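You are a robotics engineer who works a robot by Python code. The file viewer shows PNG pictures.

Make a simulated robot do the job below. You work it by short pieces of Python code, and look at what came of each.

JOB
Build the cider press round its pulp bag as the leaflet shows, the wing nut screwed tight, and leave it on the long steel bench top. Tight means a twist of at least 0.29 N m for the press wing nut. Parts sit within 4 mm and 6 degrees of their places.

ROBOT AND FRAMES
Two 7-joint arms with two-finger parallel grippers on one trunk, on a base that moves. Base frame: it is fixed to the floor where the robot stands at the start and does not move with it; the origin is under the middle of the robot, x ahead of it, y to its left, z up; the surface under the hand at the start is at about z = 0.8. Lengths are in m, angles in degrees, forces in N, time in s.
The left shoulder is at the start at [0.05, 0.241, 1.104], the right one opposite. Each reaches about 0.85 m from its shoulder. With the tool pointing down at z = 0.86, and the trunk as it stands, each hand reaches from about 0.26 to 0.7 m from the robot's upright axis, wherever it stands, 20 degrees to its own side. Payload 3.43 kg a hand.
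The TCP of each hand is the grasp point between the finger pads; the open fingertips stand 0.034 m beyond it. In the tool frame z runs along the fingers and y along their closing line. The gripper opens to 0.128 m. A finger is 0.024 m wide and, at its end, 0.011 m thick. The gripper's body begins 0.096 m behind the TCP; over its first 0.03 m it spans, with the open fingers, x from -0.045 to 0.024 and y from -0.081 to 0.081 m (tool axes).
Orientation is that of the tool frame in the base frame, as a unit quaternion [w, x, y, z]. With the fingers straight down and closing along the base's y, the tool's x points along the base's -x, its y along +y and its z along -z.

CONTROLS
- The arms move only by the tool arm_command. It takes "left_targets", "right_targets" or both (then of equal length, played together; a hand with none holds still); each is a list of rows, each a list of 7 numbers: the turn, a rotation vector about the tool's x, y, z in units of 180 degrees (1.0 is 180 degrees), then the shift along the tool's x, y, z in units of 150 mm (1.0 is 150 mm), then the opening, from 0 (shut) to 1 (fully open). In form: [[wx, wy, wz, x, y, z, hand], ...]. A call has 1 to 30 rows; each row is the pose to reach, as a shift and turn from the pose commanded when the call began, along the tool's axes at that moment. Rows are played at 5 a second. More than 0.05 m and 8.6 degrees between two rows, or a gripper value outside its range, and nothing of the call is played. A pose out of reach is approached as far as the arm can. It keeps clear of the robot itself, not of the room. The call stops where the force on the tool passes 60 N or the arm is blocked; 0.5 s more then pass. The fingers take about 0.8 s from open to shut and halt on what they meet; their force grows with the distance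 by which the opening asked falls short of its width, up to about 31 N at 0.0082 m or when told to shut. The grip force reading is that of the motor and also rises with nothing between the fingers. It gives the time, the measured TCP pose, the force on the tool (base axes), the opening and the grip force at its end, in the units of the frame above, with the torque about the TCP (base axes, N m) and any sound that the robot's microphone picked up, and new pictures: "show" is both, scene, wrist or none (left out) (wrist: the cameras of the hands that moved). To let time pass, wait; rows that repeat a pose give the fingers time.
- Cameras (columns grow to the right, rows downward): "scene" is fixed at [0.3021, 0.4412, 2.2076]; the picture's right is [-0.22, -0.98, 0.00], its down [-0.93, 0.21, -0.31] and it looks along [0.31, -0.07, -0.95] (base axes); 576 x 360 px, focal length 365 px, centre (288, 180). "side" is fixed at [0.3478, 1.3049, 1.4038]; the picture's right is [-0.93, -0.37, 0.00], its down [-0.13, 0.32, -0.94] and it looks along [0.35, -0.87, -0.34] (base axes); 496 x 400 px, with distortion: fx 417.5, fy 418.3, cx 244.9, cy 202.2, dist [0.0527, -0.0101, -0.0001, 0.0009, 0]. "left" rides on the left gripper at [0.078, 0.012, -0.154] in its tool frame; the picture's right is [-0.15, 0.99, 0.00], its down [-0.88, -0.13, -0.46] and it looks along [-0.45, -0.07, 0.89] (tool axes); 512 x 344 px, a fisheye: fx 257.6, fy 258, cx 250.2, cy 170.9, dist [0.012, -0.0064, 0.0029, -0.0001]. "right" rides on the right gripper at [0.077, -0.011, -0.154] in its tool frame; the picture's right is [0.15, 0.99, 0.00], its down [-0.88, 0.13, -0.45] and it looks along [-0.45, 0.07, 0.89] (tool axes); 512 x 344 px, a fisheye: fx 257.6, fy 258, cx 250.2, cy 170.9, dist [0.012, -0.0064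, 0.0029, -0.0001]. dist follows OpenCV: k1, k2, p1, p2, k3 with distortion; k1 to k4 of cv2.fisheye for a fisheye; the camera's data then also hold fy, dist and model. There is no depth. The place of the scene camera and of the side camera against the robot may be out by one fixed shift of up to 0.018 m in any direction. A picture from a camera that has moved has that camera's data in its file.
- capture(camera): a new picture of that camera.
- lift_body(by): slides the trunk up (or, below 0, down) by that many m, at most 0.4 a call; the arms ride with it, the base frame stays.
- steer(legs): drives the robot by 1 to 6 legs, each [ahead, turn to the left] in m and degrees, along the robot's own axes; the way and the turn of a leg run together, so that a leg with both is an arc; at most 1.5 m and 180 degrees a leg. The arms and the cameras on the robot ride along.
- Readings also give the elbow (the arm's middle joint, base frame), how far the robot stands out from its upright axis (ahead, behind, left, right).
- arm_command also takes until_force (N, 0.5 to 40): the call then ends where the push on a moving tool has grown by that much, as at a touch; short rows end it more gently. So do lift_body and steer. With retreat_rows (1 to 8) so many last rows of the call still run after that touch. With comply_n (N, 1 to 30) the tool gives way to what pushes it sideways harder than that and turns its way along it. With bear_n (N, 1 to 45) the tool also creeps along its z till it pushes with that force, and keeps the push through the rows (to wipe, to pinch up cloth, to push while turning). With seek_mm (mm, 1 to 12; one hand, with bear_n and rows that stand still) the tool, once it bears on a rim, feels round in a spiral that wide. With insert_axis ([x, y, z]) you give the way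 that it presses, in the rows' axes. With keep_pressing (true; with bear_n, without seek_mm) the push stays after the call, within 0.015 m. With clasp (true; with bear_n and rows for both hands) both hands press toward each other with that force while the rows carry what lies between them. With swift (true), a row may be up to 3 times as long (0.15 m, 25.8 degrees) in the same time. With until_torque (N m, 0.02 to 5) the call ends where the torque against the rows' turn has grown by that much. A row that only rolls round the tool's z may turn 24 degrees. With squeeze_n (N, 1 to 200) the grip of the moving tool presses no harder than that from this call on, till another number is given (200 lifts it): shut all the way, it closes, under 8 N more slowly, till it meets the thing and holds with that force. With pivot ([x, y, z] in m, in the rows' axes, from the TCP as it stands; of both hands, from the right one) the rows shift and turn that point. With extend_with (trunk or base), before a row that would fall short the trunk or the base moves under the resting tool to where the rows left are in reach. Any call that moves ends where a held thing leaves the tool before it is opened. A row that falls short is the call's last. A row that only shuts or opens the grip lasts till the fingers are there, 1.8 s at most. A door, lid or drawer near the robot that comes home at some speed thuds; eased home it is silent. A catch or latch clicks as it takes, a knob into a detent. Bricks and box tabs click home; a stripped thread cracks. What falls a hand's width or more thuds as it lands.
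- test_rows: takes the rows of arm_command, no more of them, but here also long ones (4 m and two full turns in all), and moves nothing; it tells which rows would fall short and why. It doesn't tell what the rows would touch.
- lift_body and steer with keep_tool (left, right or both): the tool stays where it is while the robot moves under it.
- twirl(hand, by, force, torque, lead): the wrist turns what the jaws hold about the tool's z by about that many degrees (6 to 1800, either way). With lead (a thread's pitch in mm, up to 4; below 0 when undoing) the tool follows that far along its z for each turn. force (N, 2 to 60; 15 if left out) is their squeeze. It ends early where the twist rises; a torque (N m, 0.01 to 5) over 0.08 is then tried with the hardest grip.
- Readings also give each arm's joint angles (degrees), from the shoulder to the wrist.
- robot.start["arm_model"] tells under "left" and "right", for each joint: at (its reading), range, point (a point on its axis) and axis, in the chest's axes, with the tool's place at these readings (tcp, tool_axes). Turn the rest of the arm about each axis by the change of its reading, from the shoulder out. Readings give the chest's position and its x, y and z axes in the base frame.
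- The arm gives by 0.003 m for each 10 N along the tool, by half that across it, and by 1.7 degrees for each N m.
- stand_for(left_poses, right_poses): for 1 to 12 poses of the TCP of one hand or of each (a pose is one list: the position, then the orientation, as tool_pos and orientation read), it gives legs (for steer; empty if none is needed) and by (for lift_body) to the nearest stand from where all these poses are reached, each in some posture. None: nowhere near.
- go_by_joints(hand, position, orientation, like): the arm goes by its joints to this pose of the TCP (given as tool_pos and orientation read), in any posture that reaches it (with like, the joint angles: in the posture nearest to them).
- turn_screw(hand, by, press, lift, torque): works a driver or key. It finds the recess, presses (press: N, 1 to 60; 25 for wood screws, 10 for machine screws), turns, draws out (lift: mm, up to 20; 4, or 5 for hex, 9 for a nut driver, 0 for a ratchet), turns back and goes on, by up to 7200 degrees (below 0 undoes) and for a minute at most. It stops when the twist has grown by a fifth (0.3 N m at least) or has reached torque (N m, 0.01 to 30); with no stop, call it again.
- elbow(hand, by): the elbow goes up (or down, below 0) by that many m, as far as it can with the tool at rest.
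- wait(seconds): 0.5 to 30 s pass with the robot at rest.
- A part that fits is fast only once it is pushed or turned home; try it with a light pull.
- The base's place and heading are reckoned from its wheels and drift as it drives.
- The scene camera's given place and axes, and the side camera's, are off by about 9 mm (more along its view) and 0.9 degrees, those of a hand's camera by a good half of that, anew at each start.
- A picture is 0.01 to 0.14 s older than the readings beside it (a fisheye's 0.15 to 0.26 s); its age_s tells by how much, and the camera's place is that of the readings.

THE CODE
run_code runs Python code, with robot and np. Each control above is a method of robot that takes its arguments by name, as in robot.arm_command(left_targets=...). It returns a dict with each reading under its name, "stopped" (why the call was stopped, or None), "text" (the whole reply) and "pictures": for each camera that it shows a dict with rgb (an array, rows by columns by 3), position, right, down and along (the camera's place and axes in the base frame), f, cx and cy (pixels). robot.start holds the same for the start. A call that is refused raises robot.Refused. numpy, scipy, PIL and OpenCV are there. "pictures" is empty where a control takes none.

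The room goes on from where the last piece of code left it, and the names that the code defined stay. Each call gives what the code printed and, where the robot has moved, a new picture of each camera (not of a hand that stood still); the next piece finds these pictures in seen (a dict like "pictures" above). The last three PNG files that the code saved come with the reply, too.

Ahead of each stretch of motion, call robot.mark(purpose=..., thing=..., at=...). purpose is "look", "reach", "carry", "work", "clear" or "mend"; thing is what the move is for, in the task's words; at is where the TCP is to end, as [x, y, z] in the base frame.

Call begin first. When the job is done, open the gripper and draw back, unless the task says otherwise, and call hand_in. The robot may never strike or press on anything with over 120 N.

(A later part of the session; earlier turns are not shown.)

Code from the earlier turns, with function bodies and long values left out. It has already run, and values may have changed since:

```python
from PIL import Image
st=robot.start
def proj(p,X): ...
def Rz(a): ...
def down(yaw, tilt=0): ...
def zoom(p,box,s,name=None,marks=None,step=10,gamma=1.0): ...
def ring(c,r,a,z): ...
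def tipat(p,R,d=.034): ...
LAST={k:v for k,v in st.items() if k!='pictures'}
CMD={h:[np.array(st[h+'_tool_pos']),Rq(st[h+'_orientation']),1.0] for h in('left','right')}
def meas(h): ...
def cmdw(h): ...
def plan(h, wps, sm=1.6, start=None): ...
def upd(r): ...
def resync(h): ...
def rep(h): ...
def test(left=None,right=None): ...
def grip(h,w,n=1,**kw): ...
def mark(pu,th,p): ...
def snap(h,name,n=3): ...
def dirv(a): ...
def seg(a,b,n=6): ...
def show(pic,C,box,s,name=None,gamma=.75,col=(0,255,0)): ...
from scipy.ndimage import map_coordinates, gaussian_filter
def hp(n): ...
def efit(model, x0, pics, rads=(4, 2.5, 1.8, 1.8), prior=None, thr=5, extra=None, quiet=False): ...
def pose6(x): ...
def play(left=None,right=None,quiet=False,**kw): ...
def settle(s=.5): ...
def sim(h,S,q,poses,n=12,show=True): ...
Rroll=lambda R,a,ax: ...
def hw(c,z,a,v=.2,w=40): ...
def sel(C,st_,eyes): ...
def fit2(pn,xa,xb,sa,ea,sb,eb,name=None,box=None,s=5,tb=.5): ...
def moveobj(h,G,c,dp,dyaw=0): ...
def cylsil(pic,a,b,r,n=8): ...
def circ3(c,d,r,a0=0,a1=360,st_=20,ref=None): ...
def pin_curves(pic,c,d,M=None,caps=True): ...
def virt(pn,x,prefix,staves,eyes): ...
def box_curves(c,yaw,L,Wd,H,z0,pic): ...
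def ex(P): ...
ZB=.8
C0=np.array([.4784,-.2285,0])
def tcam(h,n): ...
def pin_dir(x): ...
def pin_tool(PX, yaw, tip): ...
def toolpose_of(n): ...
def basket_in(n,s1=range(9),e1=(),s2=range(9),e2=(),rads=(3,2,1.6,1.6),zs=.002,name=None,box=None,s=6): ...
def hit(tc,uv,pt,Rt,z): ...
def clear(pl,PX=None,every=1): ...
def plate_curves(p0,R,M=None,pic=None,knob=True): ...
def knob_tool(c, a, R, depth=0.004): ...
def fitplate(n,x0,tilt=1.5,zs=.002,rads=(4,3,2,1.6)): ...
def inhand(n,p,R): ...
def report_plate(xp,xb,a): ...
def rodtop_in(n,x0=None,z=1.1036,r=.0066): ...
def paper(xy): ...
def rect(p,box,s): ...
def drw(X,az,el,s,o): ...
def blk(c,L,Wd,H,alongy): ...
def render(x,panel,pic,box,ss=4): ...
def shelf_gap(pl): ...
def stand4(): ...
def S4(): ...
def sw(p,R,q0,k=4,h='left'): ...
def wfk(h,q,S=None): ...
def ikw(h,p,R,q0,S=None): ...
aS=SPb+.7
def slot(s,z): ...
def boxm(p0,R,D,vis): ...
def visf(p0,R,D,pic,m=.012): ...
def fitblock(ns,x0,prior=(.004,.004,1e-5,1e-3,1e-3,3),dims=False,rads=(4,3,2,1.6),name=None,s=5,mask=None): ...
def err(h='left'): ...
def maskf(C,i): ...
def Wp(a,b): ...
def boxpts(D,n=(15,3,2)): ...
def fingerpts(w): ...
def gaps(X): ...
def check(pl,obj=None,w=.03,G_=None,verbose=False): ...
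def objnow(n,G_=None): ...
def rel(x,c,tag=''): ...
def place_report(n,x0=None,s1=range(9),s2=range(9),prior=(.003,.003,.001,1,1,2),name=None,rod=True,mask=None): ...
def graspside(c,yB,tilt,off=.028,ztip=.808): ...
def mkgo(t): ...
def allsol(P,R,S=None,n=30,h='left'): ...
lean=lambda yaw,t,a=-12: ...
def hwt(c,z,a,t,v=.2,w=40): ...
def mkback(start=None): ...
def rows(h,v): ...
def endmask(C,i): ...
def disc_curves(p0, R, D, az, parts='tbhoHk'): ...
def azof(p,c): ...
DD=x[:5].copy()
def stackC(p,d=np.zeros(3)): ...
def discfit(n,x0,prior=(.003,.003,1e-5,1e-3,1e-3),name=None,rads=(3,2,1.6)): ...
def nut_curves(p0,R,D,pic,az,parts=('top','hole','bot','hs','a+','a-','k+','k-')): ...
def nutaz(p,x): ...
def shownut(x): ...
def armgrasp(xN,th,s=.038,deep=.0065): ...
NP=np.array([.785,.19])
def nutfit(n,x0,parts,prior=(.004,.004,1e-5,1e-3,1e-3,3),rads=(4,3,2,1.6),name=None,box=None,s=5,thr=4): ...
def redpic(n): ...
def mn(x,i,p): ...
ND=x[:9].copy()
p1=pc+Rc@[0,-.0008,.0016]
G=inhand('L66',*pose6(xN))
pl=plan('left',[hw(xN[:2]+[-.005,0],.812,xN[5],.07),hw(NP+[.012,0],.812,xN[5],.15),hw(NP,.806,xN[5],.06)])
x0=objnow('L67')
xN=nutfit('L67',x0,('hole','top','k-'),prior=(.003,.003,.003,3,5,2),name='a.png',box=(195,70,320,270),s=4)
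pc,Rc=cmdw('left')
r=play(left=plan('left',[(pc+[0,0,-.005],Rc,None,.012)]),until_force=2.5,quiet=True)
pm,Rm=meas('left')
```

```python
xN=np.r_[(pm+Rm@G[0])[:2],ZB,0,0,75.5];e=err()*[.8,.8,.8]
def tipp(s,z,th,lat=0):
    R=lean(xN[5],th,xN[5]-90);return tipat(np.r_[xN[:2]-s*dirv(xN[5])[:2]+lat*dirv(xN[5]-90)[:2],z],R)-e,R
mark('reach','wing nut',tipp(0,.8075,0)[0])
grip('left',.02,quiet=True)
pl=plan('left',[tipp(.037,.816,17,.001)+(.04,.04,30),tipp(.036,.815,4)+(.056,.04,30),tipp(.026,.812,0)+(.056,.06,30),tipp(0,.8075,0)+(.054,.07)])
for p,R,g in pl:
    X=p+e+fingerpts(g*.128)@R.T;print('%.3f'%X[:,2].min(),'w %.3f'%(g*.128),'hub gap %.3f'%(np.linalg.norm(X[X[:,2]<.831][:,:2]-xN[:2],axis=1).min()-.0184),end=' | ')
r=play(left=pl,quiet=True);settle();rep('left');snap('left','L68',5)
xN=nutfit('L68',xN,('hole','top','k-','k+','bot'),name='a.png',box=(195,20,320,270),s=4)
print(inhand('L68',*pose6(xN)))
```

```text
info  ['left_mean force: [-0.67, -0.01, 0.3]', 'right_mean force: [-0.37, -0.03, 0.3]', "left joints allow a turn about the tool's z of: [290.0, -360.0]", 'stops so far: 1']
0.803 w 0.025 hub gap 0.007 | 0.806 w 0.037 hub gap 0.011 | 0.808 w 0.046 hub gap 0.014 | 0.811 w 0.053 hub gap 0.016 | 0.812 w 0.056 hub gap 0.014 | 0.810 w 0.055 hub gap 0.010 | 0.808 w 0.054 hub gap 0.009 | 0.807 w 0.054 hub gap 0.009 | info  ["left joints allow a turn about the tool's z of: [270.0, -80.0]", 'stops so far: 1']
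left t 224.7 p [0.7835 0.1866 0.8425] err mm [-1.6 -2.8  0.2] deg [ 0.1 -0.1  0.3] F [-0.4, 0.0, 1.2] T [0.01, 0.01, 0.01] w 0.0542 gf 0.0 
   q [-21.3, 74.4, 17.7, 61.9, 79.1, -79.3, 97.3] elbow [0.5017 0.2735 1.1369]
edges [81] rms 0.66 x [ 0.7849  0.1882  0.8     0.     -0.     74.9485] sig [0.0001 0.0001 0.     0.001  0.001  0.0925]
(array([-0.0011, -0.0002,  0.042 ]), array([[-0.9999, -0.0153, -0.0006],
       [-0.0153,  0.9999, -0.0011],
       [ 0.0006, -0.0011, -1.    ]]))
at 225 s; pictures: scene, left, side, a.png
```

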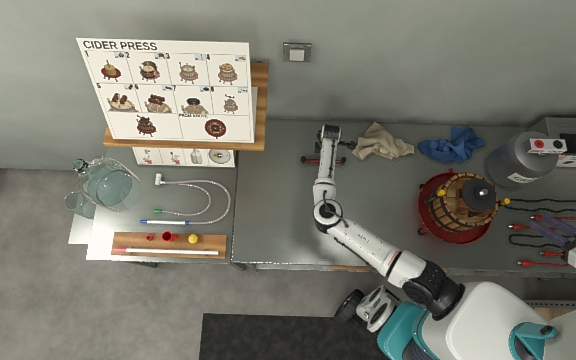

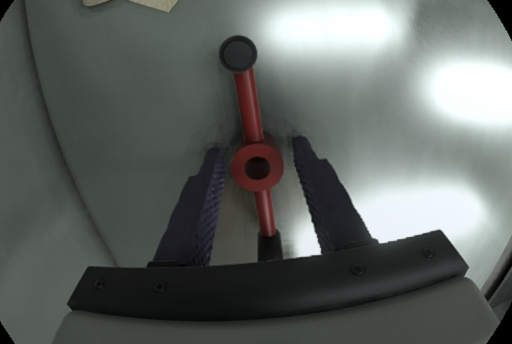

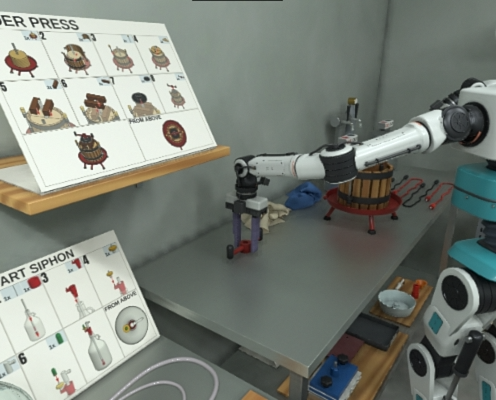

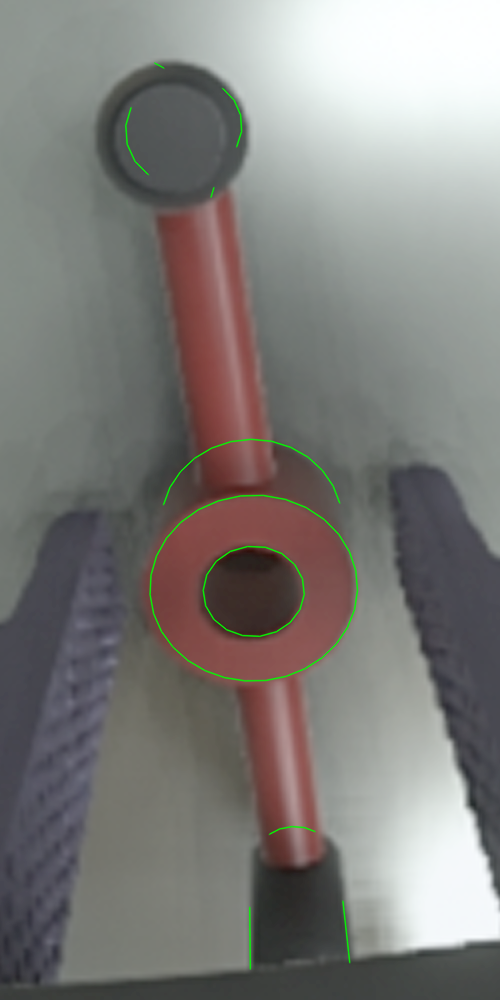

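```python
def nut_top(p0,R,pic):
    X=lambda A:p0+A@R.T;c=R.T@(pic['position']-p0);s=1 if c[0]>0 else -1;w=lambda v:p0+R@np.array(v,float)
    C=[('top',X(ring((0,0),ND[0],np.arange(0,361,12),ND[1]))),('hole',X(ring((0,0),ND[2],np.arange(0,361,20),ND[1]))),('k',X(ring((s*ND[5],0),ND[6],np.arange(0,361,15),ND[8]-.004)))]
    return C+[('ks',l) for l in cylsil(pic,w([-s*ND[5],0,.026]),w([-s*ND[5],0,.04]),ND[6],5)]
def nutfit2(n,x0,prior=(.003,.003,1e-5,1e-3,1e-3,3),rads=(3,2,1.6),name=None):
    p=hp(n);m=lambda x,i,p:nut_top(*pose6(x),p);x=efit(m,x0,[p],rads=rads,prior=list(prior),thr=4)
    if name: show(p,m(x,0,p),(170,20,350,270),4,name,gamma=.6)
    return x
xN=nutfit2('L68',xN);g=inhand('L68',*pose6(xN));print(g[0])
pc,Rc=cmdw('left');p1=pc+Rc@[g[0][0],g[0][1],0]
play(left=[(p1,Rc,.048/.128)],quiet=True);grip('left',0,quiet=True);settle();rep('left');snap('left','L69',5)
xN=nutfit2('L69',xN,name='a.png');G=inhand('L69',*pose6(xN));print(G)
```

```text
edges [79] rms 0.52 x [ 0.7856  0.1885  0.8     0.     -0.     75.6848] sig [0.0001 0.0001 0.     0.001  0.001  0.0651]
[-0.0016 -0.0009  0.042 ]
info  ["left joints allow a turn about the tool's z of: [260.0, -80.0]", 'stops so far: 1']
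info  ['left_mean force: [0.32, 0.02, 0.36]', 'right_mean force: [0.22, -0.12, 0.22]', "left joints allow a turn about the tool's z of: [260.0, -80.0]", 'stops so far: 1']
left t 227.1 p [0.7854 0.187  0.8406] err mm [-0.9 -3.8 -1.7] deg [ 0.1 -0.1  0.1] F [-0.5, -1.2, -1.2] T [0.02, -0.01, -0.06] w 0.0361 gf 30.9 
   q [-20.5, 74.5, 16.8, 61.2, 79.1, -79.2, 96.8] elbow [0.501 0.277 1.136]
edges [76] rms 0.56 x [ 0.785   0.1889  0.8     0.     -0.     75.7565] sig [0.0001 0.0001 0.     0.001  0.001  0.0661]
(array([-0.0001,  0.0001,  0.0413]), array([[-1.    , -0.0009,  0.0003],
       [-0.0009,  1.    ,  0.0007],
       [-0.0003,  0.0007, -1.    ]]))
at 227 s; pictures: scene, left, side, a.png
```

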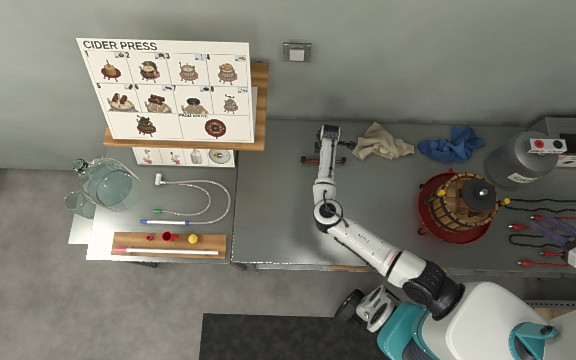

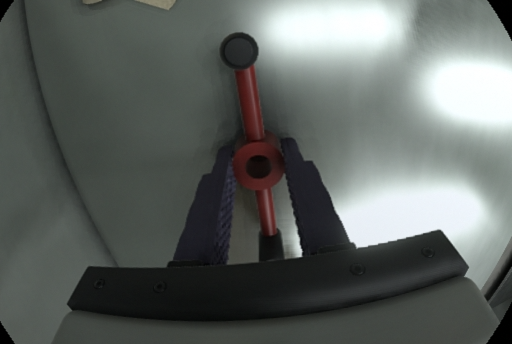

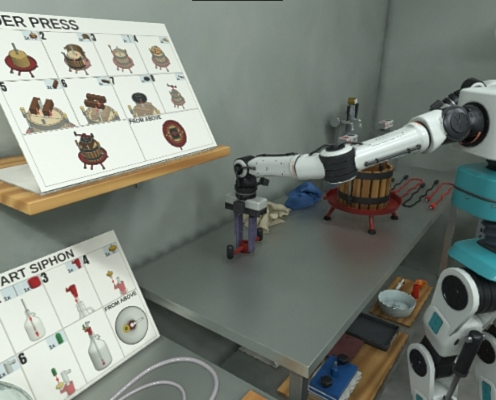

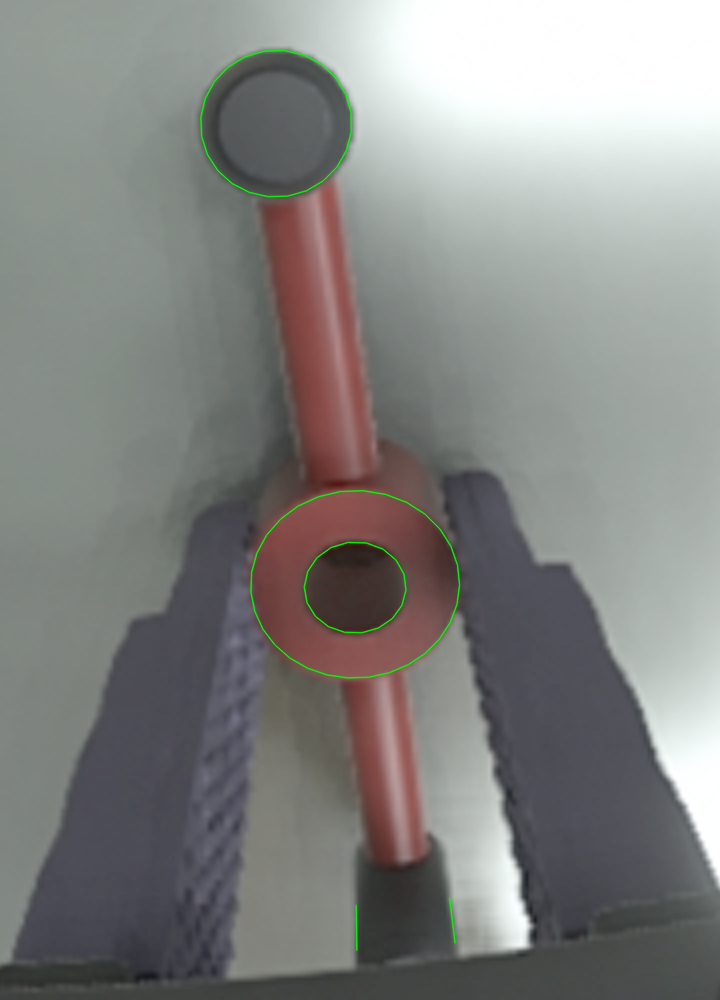

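```python
npts=np.array([[s,0,z] for s in np.linspace(-.09,.09,19) for z in(.009,)]+[[x_,y_,0] for x_,y_,_ in ring((0,0),.018,np.arange(0,360,45),0)])
cm=np.array([.4785,-.228])+[-.0003,.0014];y1=60
pl=plan('left',[hw(xN[:2]+[-.004,-.004],.85,xN[5],.14),hw((.675,.01),1.02,72,.22),hw((.55,-.14),1.145,64,.22),hw(cm,1.138,y1,.16),hw(cm,1.112,y1,.08)])
check(pl,npts,w=.036);r=test(left=pl)
if 'every row' in r['text']:
    mark('carry','wing nut',pl[-1][0]-[0,0,.01])
    r=play(left=pl,quiet=True);r=settle();rep('left');print(r['left_mean force']);snap('left','L70',5);snap('right','R70',5)
    x0=objnow('L70');xN=nutfit2('L70',x0,prior=(.002,.002,.0005,1,1,1),name='a.png');print(x0)
    xb=basket_in('L70',range(9),(),range(9),(),name='b.png',box=(140,0,380,220),s=4)
    rel(x0,C0+xb[:3],'hand');rel(xN,C0+xb[:3],'fit')
```

```text
{'hand-rod': 17, 'obj-rod': 11} shelf 0.161
20 rows: every row is in reach
info  ["left joints allow a turn about the tool's z of: [340.0, -20.0]", 'stops so far: 1']
left t 232.0 p [ 0.4807 -0.2277  1.1528] err mm [ 2.5 -0.9 -0.5] deg [-0.2 -0.2  0.3] F [-0.5, -0.2, -4.1] T [-0.02, -0.02, -0.02] w 0.0361 gf 31.0 
   q [-39.3, 139.1, 53.9, 100.8, 125.6, -85.6, 160.7] elbow [0.5189 0.0715 1.3992]
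[0.45, 0.05, -3.76]
edges [72] rms 0.54 x [ 0.4806 -0.2282  1.1116 -0.0717  0.0382 60.3725] sig [0.0004 0.0004 0.0003 0.4989 0.5198 0.0891]
[ 0.4805 -0.2282  1.1111 -0.1029  0.1142 60.34  ]
edges [270] rms 0.6 x [ 0.0017  0.0009 -0.0008  0.8663] sig [0.0001 0.0001 0.0002 0.0515]
hand along 0.6 across -0.4 z 1.1111 yaw-aS -8.7
fit along 0.6 across -0.3 z 1.1116 yaw-aS -8.7
at 232 s; pictures: scene, left, side, a.png, b.png
```

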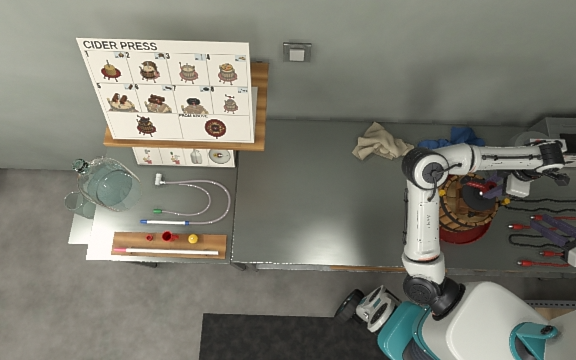

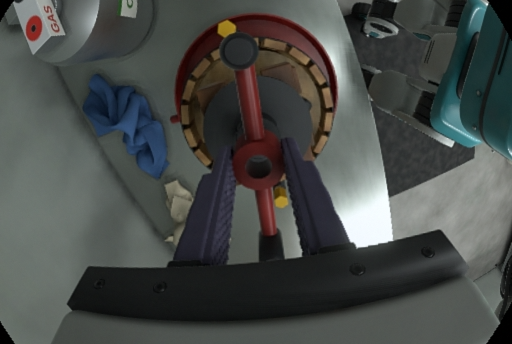

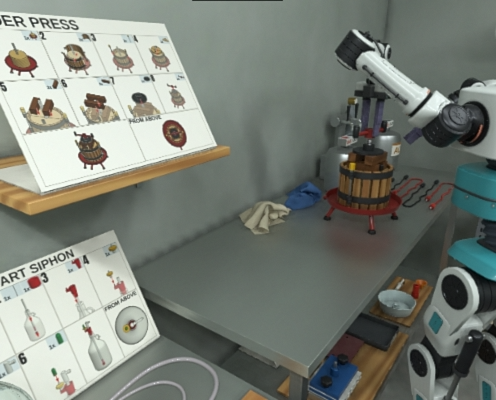

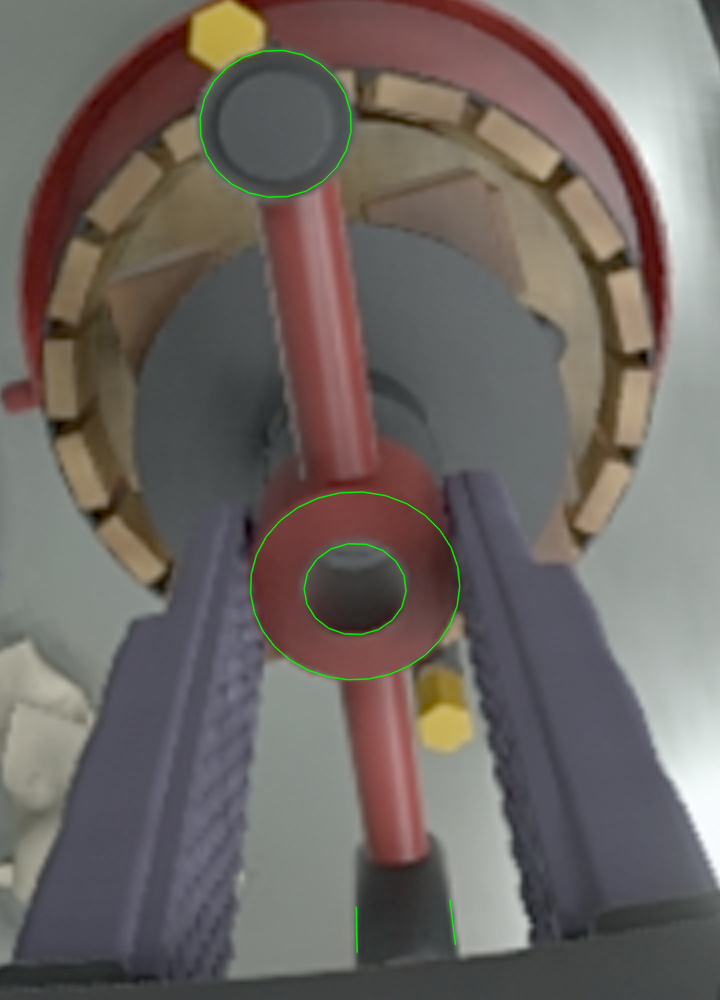

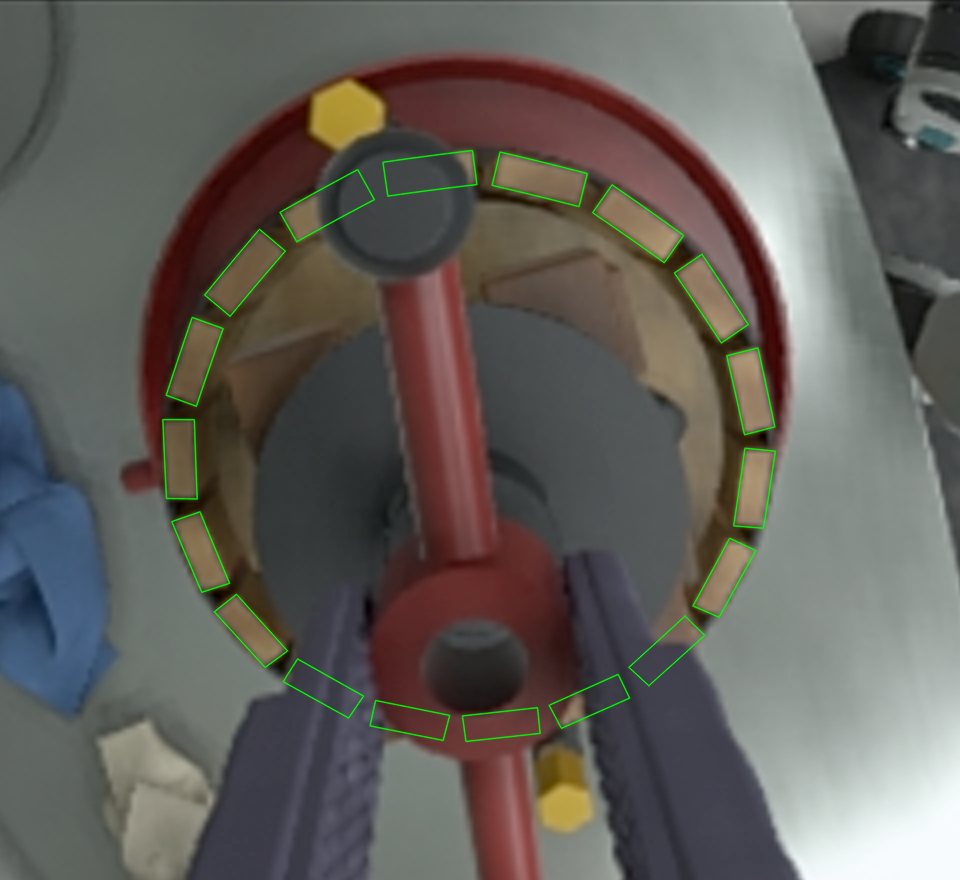

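```python
pc,Rc=cmdw('left');R1=Rroll(Rc,.15,[1,0,0]);p1=pc-.0005*dirv(aS)+[0,0,-.004]
r=play(left=plan('left',[(p1,Rc,None,.02),(p1+[0,0,-.016],Rc,None,.012)]),until_force=4,quiet=True);r=settle();rep('left');print(r['left_mean force'])
snap('left','L71',5);snap('right','R71',5);x0=objnow('L71');print(x0,'bottom',meas('left')[0][2]-G[0][2])
xN=nutfit2('L71',x0,prior=(.002,.002,.0005,1,1,1));xb=basket_in('L71');rel(xN,C0+xb[:3],'fit')
zoom(hp('L71'),(190,100,330,220),7,'a.png',gamma=.6);zoom(hp('R71'),(240,140,400,280),6,'b.png',gamma=.7);
```

```text
STOP stopped in row 6 (left hand): the force on the tool changed by as much as was asked; the commanded pose now lies on the row's line, as far along as the tool got ["left joints allow a turn about the tool's z of: [340.0, -10.0]", 'stops so far: 1']
left t 234.3 p [ 0.4784 -0.2278  1.1422] err mm [ 0.7 -1.2  0. ] deg [ 0.  -0.3  0.4] F [1.4, 2.5, -3.0] T [0.03, -0.05, 0.03] w 0.0361 gf 31.0 
   q [-40.9, 138.6, 54.7, 101.9, 124.2, -85.1, 161.8] elbow [0.5227 0.0695 1.3949]
[-0.05, 2.97, -2.78]
[ 0.4804 -0.2279  1.1021  0.041  -0.1407 60.3928] bottom 1.1009301173184514
edges [75] rms 0.51 x [ 0.4805 -0.2277  1.1026  0.0275 -0.3276 60.3684] sig [0.0004 0.0004 0.0003 0.4955 0.5377 0.0888]
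edges [276] rms 0.59 x [ 0.0032  0.0009 -0.0004  0.9165] sig [0.0001 0.0001 0.0002 0.0507]
fit along -0.9 across -0.5 z 1.1026 yaw-aS -8.7
at 234 s; pictures: scene, left, side, a.png, b.png
```

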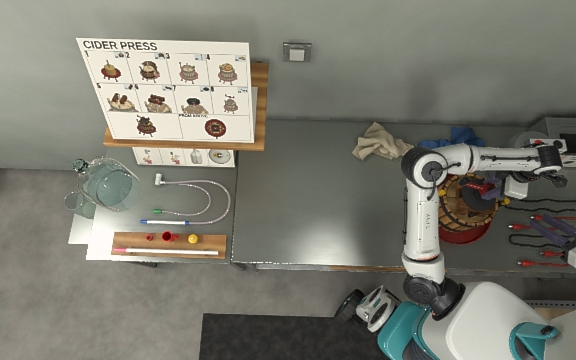

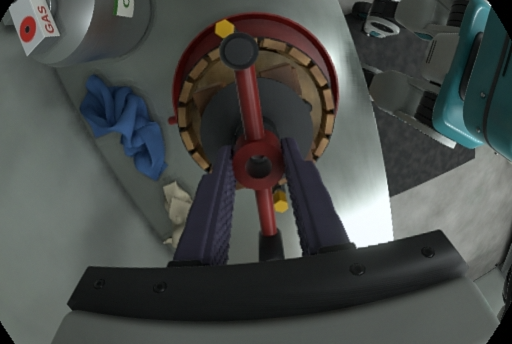

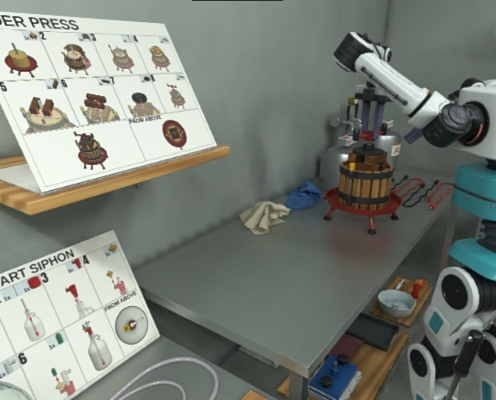

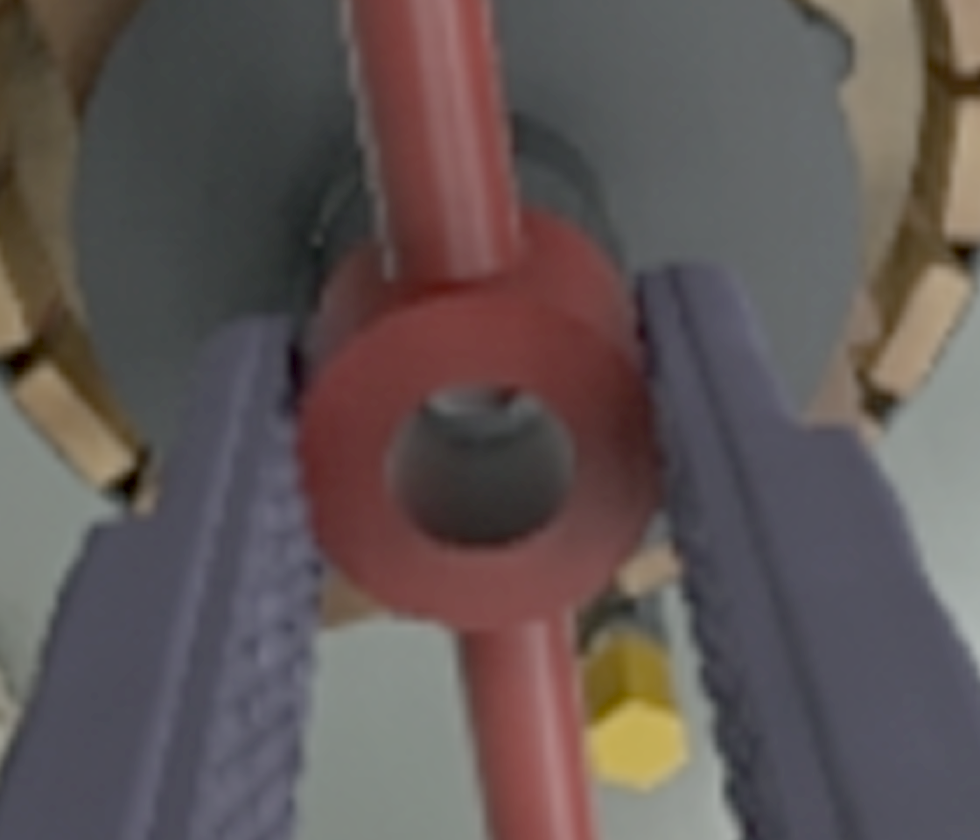

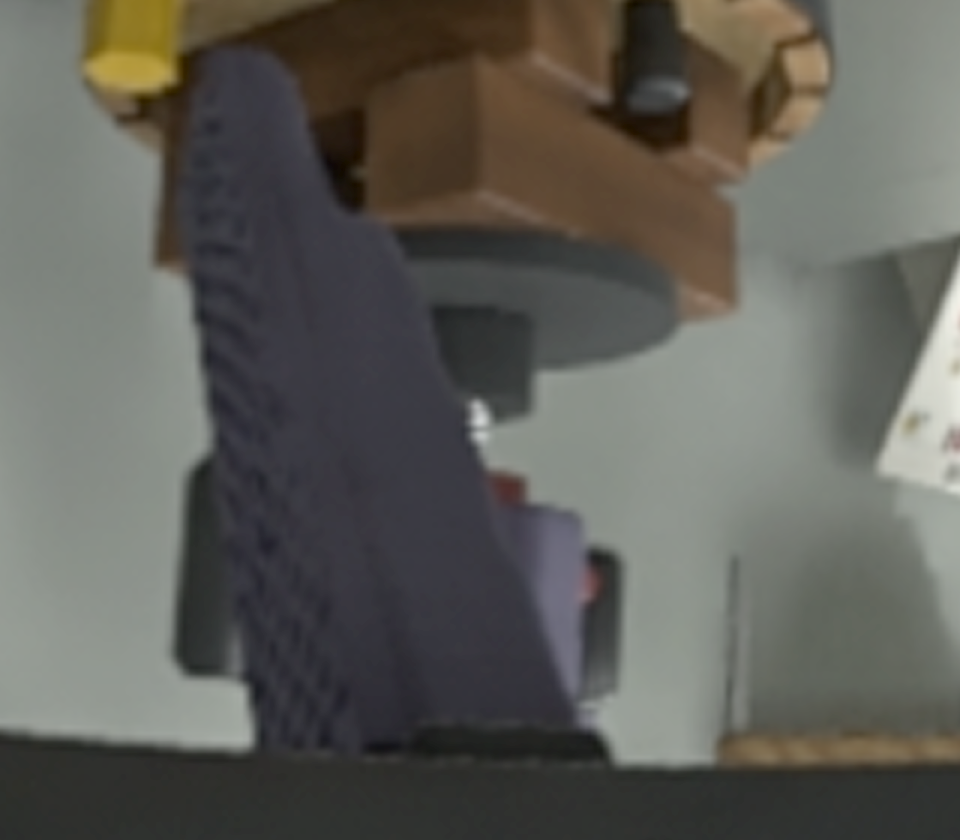

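```python
pc,Rc=cmdw('left');p1=pc+[.0004,.0007,-.0012]
r=play(left=plan('left',[(p1,Rc,None,.008),(p1+[0,0,-.008],Rc,None,.008)]),until_force=6,quiet=True);r=settle();rep('left');print(r['left_mean force'])
snap('left','L72',5);snap('right','R72',5);x0=objnow('L72');print(x0,'bottom',meas('left')[0][2]-G[0][2])
xN=nutfit2('L72',x0,prior=(.002,.002,.0005,1,1,1));xb=basket_in('L72');rel(xN,C0+xb[:3],'fit');print('z rel basket',xN[2]-xb[2])
zoom(hp('L72'),(190,100,330,220),7,'a.png',gamma=.6);
```

```text
STOP stopped in row 4 (left hand): the force on the tool changed by as much as was asked; the commanded pose now lies on the row's line, as far along as the tool got ["left joints allow a turn about the tool's z of: [340.0, -10.0]", 'stops so far: 1']
left t 236.1 p [ 0.4784 -0.2278  1.1422] err mm [ 0.7 -1.2  0. ] deg [ 0.1 -0.1  0.4] F [-0.3, 0.2, -2.9] T [0.02, -0.28, 0.04] w 0.0361 gf 31.1 
   q [-40.7, 138.6, 54.6, 101.9, 124.3, -85.0, 161.7] elbow [0.5227 0.0695 1.3949]
[-0.69, -0.3, -2.77]
[ 0.4803 -0.2279  1.1021  0.0389 -0.1286 60.385 ] bottom 1.1009301173184514
edges [72] rms 0.51 x [ 0.4805 -0.2277  1.1025  0.0124 -0.3355 60.361 ] sig [0.0004 0.0004 0.0003 0.4934 0.5445 0.0886]
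edges [278] rms 0.6 x [ 0.0031  0.0009 -0.0004  0.9223] sig [0.0001 0.0001 0.0002 0.0507]
fit along -0.9 across -0.5 z 1.1025 yaw-aS -8.7
z rel basket 1.1029869784134034
at 236 s; pictures: scene, side, a.png
```

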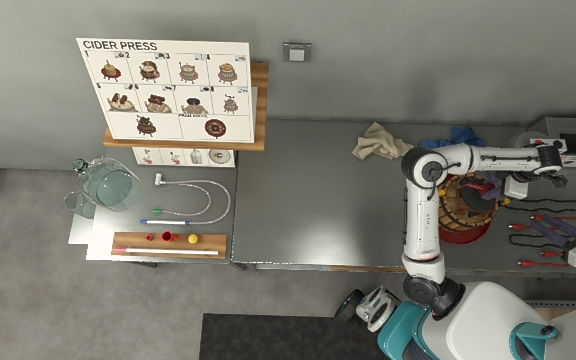

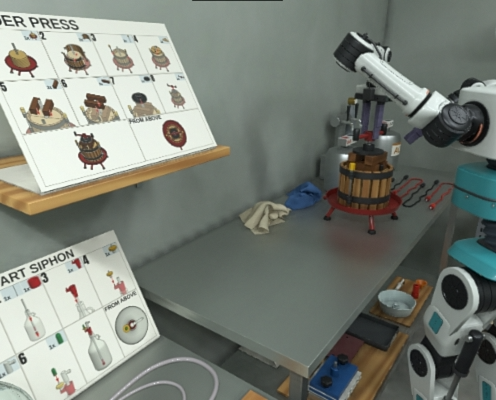

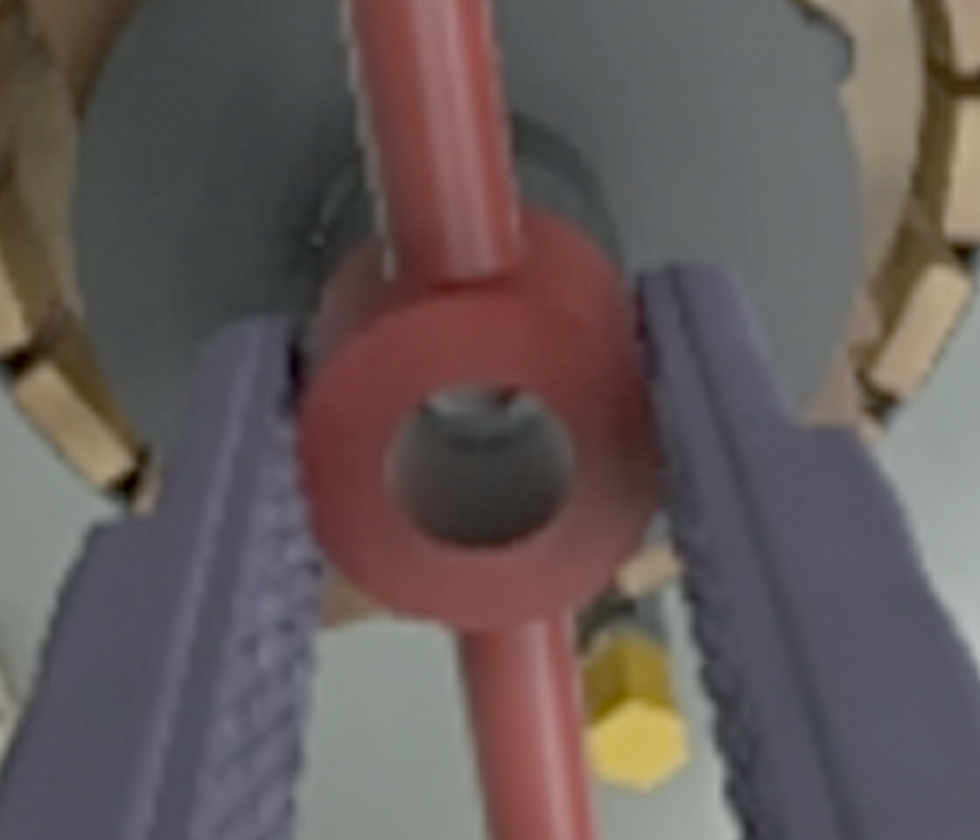

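```python
def yawof(R): v=-R[:,0];return np.degrees(np.arctan2(v[1],v[0]))
def roll(deg,step=20,dz=0,ease=True,hold=0,**kw):
    n=int(np.ceil(abs(deg)/step))+(1 if ease else 0);w=np.ones(n)
    if ease and n>2: w[0]=w[-1]=.5
    f=np.cumsum(w)/w.sum();g=CMD['left'][2];f=np.r_[f,np.ones(hold)]
    y0=LAST['left_joint angles'][6];z0=meas('left')[0][2]
    r=robot.arm_command(left_targets=[[0,0,float(deg*a/180),0,0,float(dz*a/.15),float(g)] for a in f],**kw);upd(r)
    if r['stopped'] or 'bear_n' in kw: resync('left')
    else: CMD['left'][0]=CMD['left'][0]+CMD['left'][1][:,2]*dz;CMD['left'][1]=CMD['left'][1]@Rz(deg)
    print('stopped:',r['stopped'],[l for l in r['text'].split('\n') if l.split(':')[0] not in st and l!=r['stopped']])
    print('J7 change %.1f  dz %.2f mm'%(LAST['left_joint angles'][6]-y0,1e3*(meas('left')[0][2]-z0)));rep('left');return r
def nutlevel(n,name=None):
    x0=objnow(n);x=nutfit2(n,x0,prior=(.002,.002,.001,1,1,3),name=name);xb=basket_in(n);rel(x,C0+xb[:3],'nut');print('nut bottom vs basket %.4f  yaw %.1f  tilt'%(x[2]-xb[2],x[5]),x[3:5].round(1),'in hand',inhand(n,*pose6(x))[0].round(4));return x,xb
mark('work','wing nut',meas('left')[0]-[0,0,.004])
r=roll(120,12,bear_n=3,until_torque=.2);r=settle();rep('left');print(r['left_mean force'])
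snap('left','L73',5);xN,xb=nutlevel('L73')
```

```text
stopped: None ["left joints allow a turn about the tool's z of: [220.0, -130.0]", 'stops so far: 1']
J7 change -116.6  dz 0.10 mm
left t 238.7 p [ 0.4777 -0.2304  1.1423] err mm [0. 0. 0.] deg [0. 0. 0.] F [0.2, -2.2, -1.2] T [0.05, -0.01, 0.06] w 0.0359 gf 30.6 
   q [-49.5, 135.1, 66.5, 101.8, 118.3, -91.0, 45.1] elbow [0.5417 0.0641 1.3651]
left t 239.2 p [ 0.4777 -0.2304  1.1423] err mm [0. 0. 0.] deg [0. 0. 0.] F [-0.5, -2.5, -0.5] T [0.14, 0.05, -0.03] w 0.0359 gf 31.3 
   q [-49.5, 135.1, 66.5, 101.8, 118.3, -91.0, 45.1] elbow [0.5417 0.0641 1.3651]
[-0.59, -2.78, -0.7]
edges [71] rms 0.44 x [  0.4791  -0.2283   1.1016   0.5335   0.3944 -60.0955] sig [0.0004 0.0004 0.0004 0.4811 0.5899 0.0904]
edges [267] rms 0.55 x [ 0.0015 -0.0005 -0.0005  0.8568] sig [0.0001 0.0001 0.0002 0.051 ]
nut along -1.0 across 0.3 z 1.1016 yaw-aS -39.1
nut bottom vs basket 1.1021  yaw -60.1  tilt [0.5 0.4] in hand [ 0.0003 -0.      0.0404]
at 239 s; pictures: scene, left, side
```

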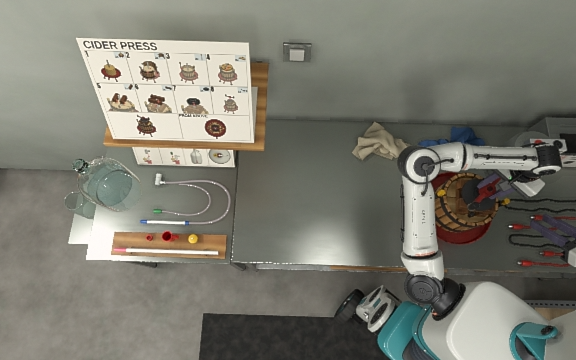

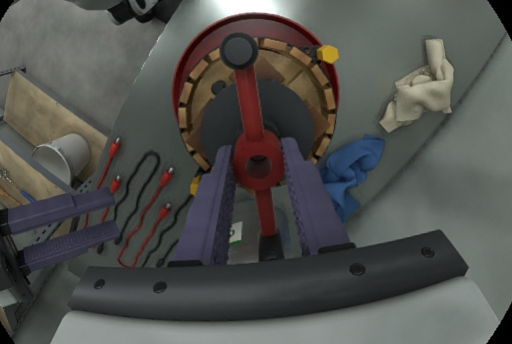

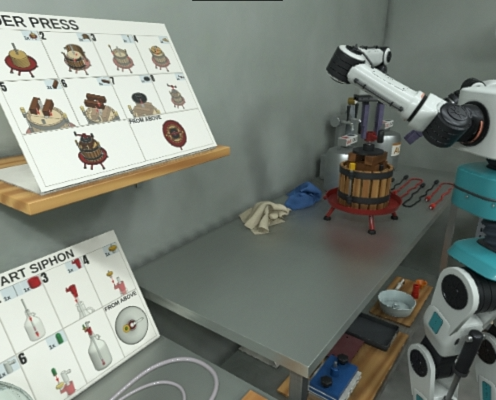

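```python
r=roll(208,20,bear_n=4,until_torque=.2);r=settle();rep('left');print(r['left_mean force'])
snap('left','L74',5);snap('right','R74',5);xN,xb=nutlevel('L74')
a=zoom(hp('R71'),(280,170,360,260),8,gamma=.7);b=zoom(hp('R74'),(280,170,360,260),8,gamma=.7);Image.fromarray(np.hstack([a,b])).save('a.png')
```

```text
stopped: None ["left joints allow a turn about the tool's z of: [10.0, -340.0]", 'stops so far: 1']
J7 change -204.6  dz -2.60 mm
left t 242.0 p [ 0.4784 -0.2279  1.1397] err mm [0. 0. 0.] deg [0. 0. 0.] F [-3.4, 0.6, 0.3] T [0.28, -0.07, 0.02] w 0.0359 gf 31.2 
   q [-59.8, 132.9, 79.8, 102.1, 112.6, -97.9, -159.5] elbow [0.5549 0.0584 1.3264]
left t 242.5 p [ 0.4784 -0.2279  1.1397] err mm [0. 0. 0.] deg [0. 0. 0.] F [-3.0, 0.3, -0.1] T [0.28, -0.16, 0.03] w 0.0359 gf 31.0 
   q [-59.8, 132.9, 79.8, 102.1, 112.6, -97.9, -159.5] elbow [0.5549 0.0584 1.3264]
[-2.72, -0.69, 0.04]
edges [73] rms 0.58 x [ 0.4778 -0.2281  1.1002 -0.3088 -0.1866 91.8761] sig [0.0004 0.0004 0.0004 0.469  0.6012 0.091 ]
edges [275] rms 0.57 x [ 0.0003  0.0018 -0.0005  0.8393] sig [0.0001 0.0001 0.0002 0.0513]
nut along -0.3 across -1.6 z 1.1002 yaw-aS 22.8
nut bottom vs basket 1.1007  yaw 91.9  tilt [-0.3 -0.2] in hand [0.0007 0.     0.0396]
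at 243 s; pictures: scene, left, side, a.png
```

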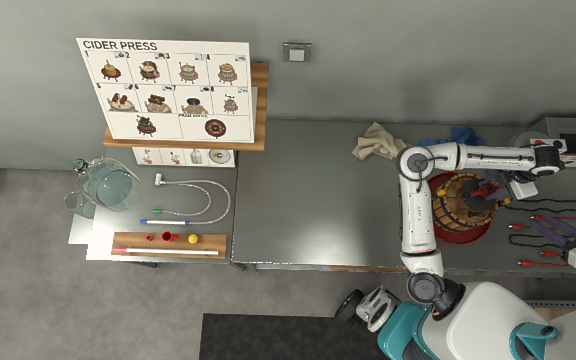

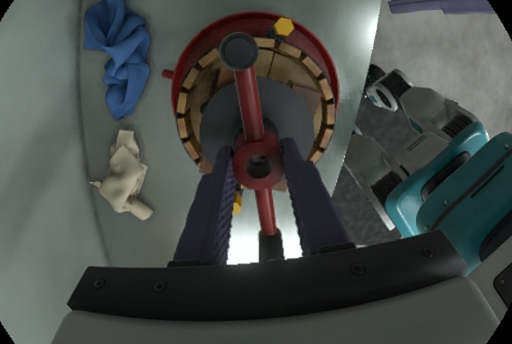

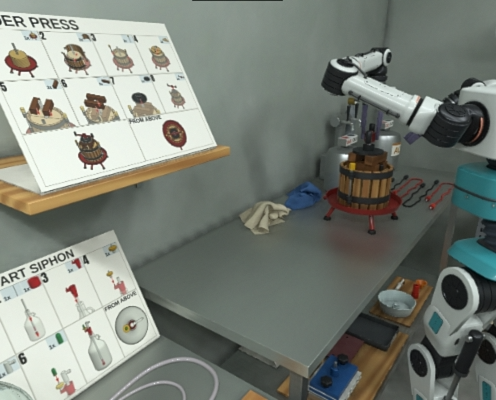

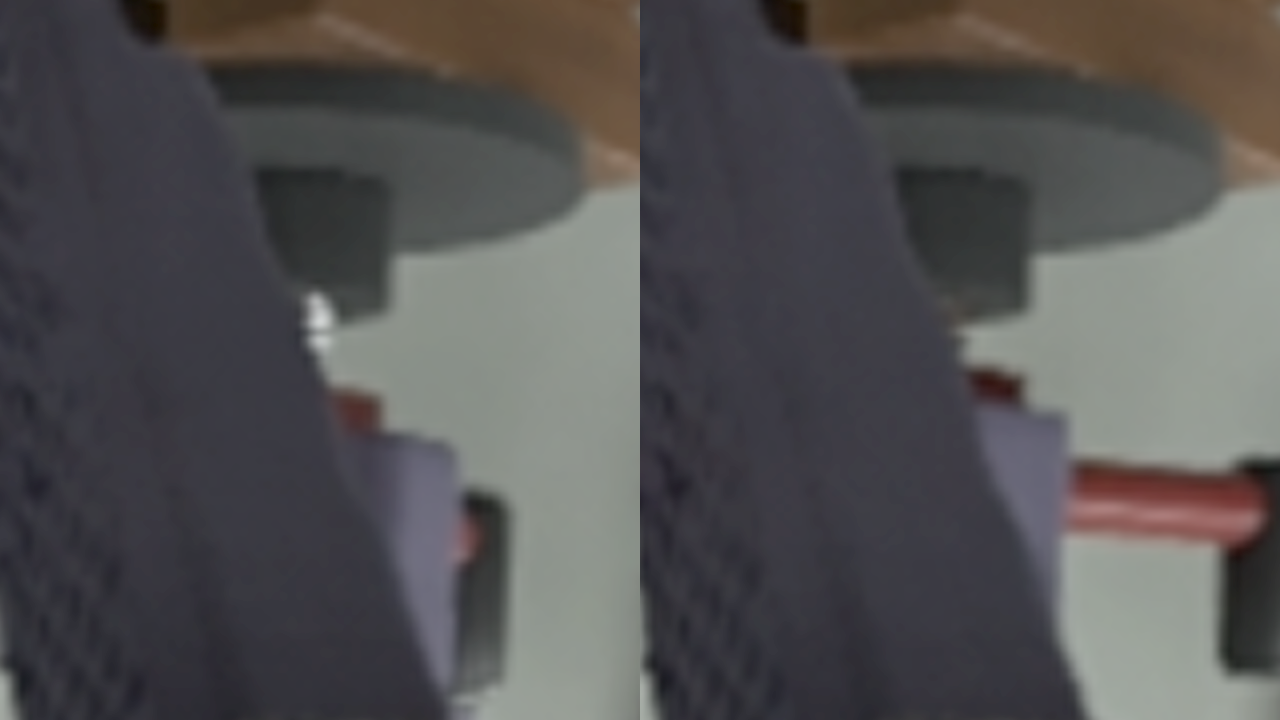

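```python
p=hp('L56');zs=np.arange(1.066,1.101,.0002);c=C0[:2]+[.0009,.0008];az=azof(p,c)
prof=0
for da in(-20,-10,0,10,20):
    uv=proj(p,np.c_[np.tile(c+.008*dirv(az+da)[:2],(len(zs),1)),zs]);prof=prof+map_coordinates(p['rgb'].mean(2),[uv[:,1],uv[:,0]],order=1)
prof=prof-gaussian_filter(prof,15);ps_=np.arange(.002,.006,.00002);A=[abs(np.sum(prof*np.hanning(len(zs))*np.exp(2j*np.pi*zs/q))) for q in ps_];print('pitch',ps_[np.argmax(A)])
p=hp('R74');azr=azof(p,C0);print('right cam',p['position'],np.linalg.norm(p['position']-np.r_[C0[:2],1.09]))
def mg(x,i,p):
    c=x[:2];w=lambda z:np.r_[c,z];sd=np.arange(20,91,10)
    return [('f',ring(c,DD[0],azr+np.arange(-10,171,10)*sg,x[2]+DD[1])),('fb',ring(c,DD[0],azr+np.arange(-10,81,10)*sg,x[2])),('ht',ring(c,DD[2],azr+np.arange(80,151,10)*sg,x[2]+DD[3])),('hs',seg(np.r_[c+DD[2]*dirv(azr+87*sg)[:2],x[2]+DD[1]+.002],np.r_[c+DD[2]*dirv(azr+87*sg)[:2],x[2]+DD[3]],8)),('nb',ring(c,ND[0],azr+np.arange(10,91,10)*sg,x[3]))]
sg=1 if proj(p,ring(C0,.05,[azr+90],1.08))[0,0]>320 else -1
x=efit(mg,[.478,-.228,1.059,1.101],[p],rads=(4,3,2,1.5),prior=[.003,.003,.004,.005],thr=3);print('gap',x[3]-x[2]-DD[3])
show(p,mg(x,0,p),(290,160,370,240),11,'a.png',gamma=.7);
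```

```text
pitch 0.003980000000000005
right cam [ 0.1727 -0.4168  1.1562] 0.36505206868719065
edges [47] rms 0.32 x [ 0.4779 -0.2309  1.0613  1.102 ] sig [0.0017 0.0013 0.0006 0.0004]
gap 0.013371007826685908
at 243 s; pictures: a.png
```

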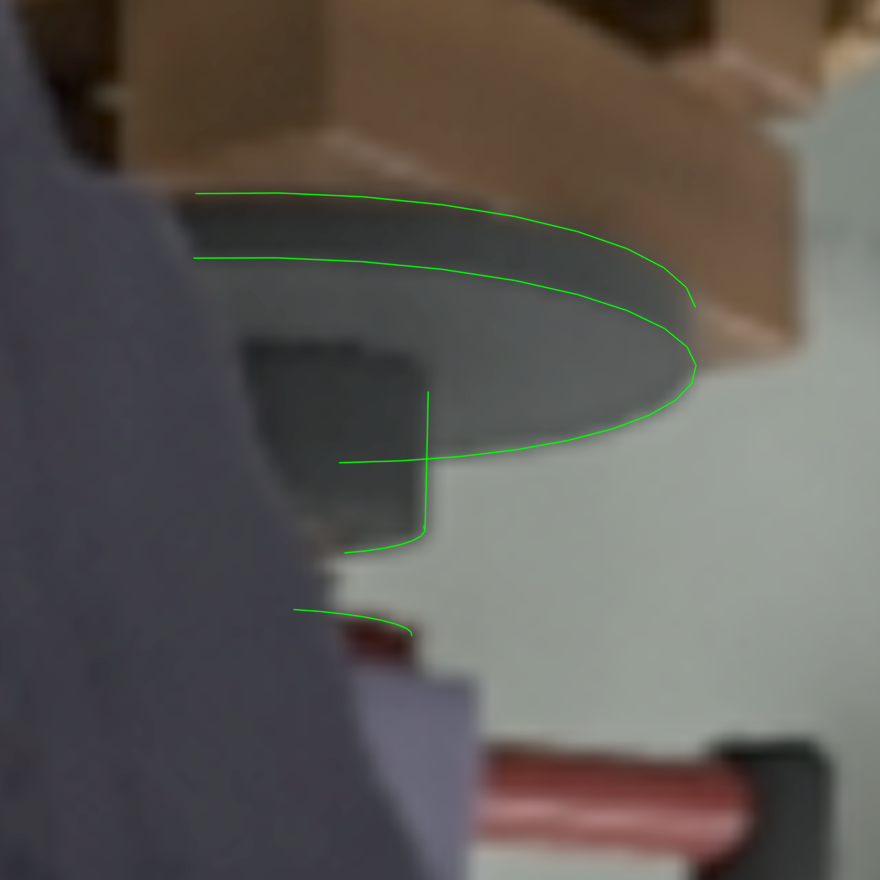

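```python
pc,Rc=cmdw('left');AX=pc[:2].copy();yh=yawof(Rc);zN0=pc[2]-.0405;yN0=91.9;RC=.049;print(pc,yh,zN0)
def crankpose(phi,yaw,dzup=0,r=RC):
    turned=max(0,yN0+24-phi);return (np.r_[AX+r*dirv(phi)[:2],zN0-turned/360*.004+.011+.034+dzup],down(yaw),0.)
tr=plan('left',[(pc+[0,0,.031],down(yh+8),.052,.1),(crankpose(196,0,.027,.04)[0],down(yh+28),0.,.075),(crankpose(188,0,.02)[0],down(yh+40),0.,.05),(crankpose(172,0,.002)[0],down(yh+52),0.,.07)],start=(pc,Rc,.052/.128))
phis=172-np.cumsum([14,22,27]+[30]*23+[24,14]);yaws=yh+52+np.cumsum([5]+[7]*26+[4])
ck=[crankpose(a,b) for a,b in zip(phis,yaws)]
print(len(tr),len(ck),'turned',yN0+24-phis[-1],'hand yaw',yaws[-1])
for p,R,g in tr: print((p-pc).round(3),round(g*.128,3),end=' | ')
r=test(left=tr+ck[:30-len(tr)]);r=test(left=tr[-1:]+ck)
q=sim('left',S4(),np.array(LAST['left_joint angles']),[(p,R) for p,R,g in (tr+ck)[::2]],n=3)
```

```text
[ 0.4784 -0.2279  1.1397] 91.9396508570356 1.0991999999999997
9 28 turned 734.9 hand yaw 334.9396508570356
[0.    0.    0.006] 0.052 | [-0.001 -0.     0.022] 0.051 | [-0.009 -0.003  0.031] 0.039 | [-0.023 -0.007  0.031] 0.02 | [-0.036 -0.01   0.031] 0.005 | [-0.045 -0.008  0.027] 0.0 | [-0.048 -0.003  0.019] 0.0 | [-0.049  0.004  0.01 ] 0.0 | [-0.049  0.007  0.006] 0.0 | 30 rows: every row is in reach
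29 rows: every row is in reach
  q [ -57.  133.   77.  101.  114.  -97. -159.] err 0.0000 margin 7 elbow [0.551 0.06  1.338]
  q [ -52.  136.   74.  100.  118.  -97. -148.] err 0.0000 margin 11 elbow [0.541 0.057 1.358]
  q [ -49.  139.   72.  101.  121.  -94. -130.] err 0.0000 margin 8 elbow [0.531 0.048 1.374]
  q [ -47.  139.   68.  105.  123.  -91. -113.] err 0.0000 margin 8 elbow [0.527 0.053 1.381]
  q [ -45.  137.   66.  109.  122.  -88. -104.] err 0.0000 margin 9 elbow [0.529 0.063 1.381]
  q [-42. 132.  62. 113. 122. -89. -94.] err 0.0000 margin 11 elbow [0.533 0.093 1.377]
  q [-40. 128.  58. 109. 120. -91. -87.] err 0.0000 margin 16 elbow [0.537 0.117 1.367]
  q [-42. 133.  55.  98. 120. -89. -81.] err 0.0000 margin 14 elbow [0.534 0.089 1.374]
  q [-46. 142.  55.  90. 123. -86. -68.] err 0.0000 margin 5 elbow [0.521 0.04  1.387]
  q [-49. 145.  61.  93. 123. -87. -45.] err 0.0001 margin 2 elbow [0.518 0.021 1.385]
  q [-43. 143.  60. 104. 125. -84. -25.] err 0.0000 margin 3 elbow [0.515 0.044 1.397]
  q [-38. 134.  57. 113. 124. -85. -11.] err 0.0000 margin 7 elbow [0.523 0.093 1.392]
  q [-36. 129.  52. 110. 122. -87.  -5.] err 0.0000 margin 14 elbow [0.529 0.118 1.38 ]
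  q [-39. 134.  50.  99. 123. -86.   2.] err 0.0000 margin 13 elbow [0.527 0.089 1.385]
  q [-44. 143.  51.  91. 126. -84.  15.] err 0.0000 margin 4 elbow [0.515 0.04  1.396]
  q [-49. 145.  61.  94. 123. -86.  39.] err 0.0001 margin 2 elbow [0.518 0.021 1.384]
  q [-43. 143.  59. 105. 125. -83.  59.] err 0.0000 margin 3 elbow [0.515 0.044 1.397]
  q [-38. 134.  56. 113. 124. -84.  73.] err 0.0000 margin 7 elbow [0.523 0.093 1.391]
  q [-36. 130.  53. 113. 123. -86.  79.] err 0.0001 margin 14 elbow [0.527 0.115 1.383]
at 243 s; pictures: scene, side
```

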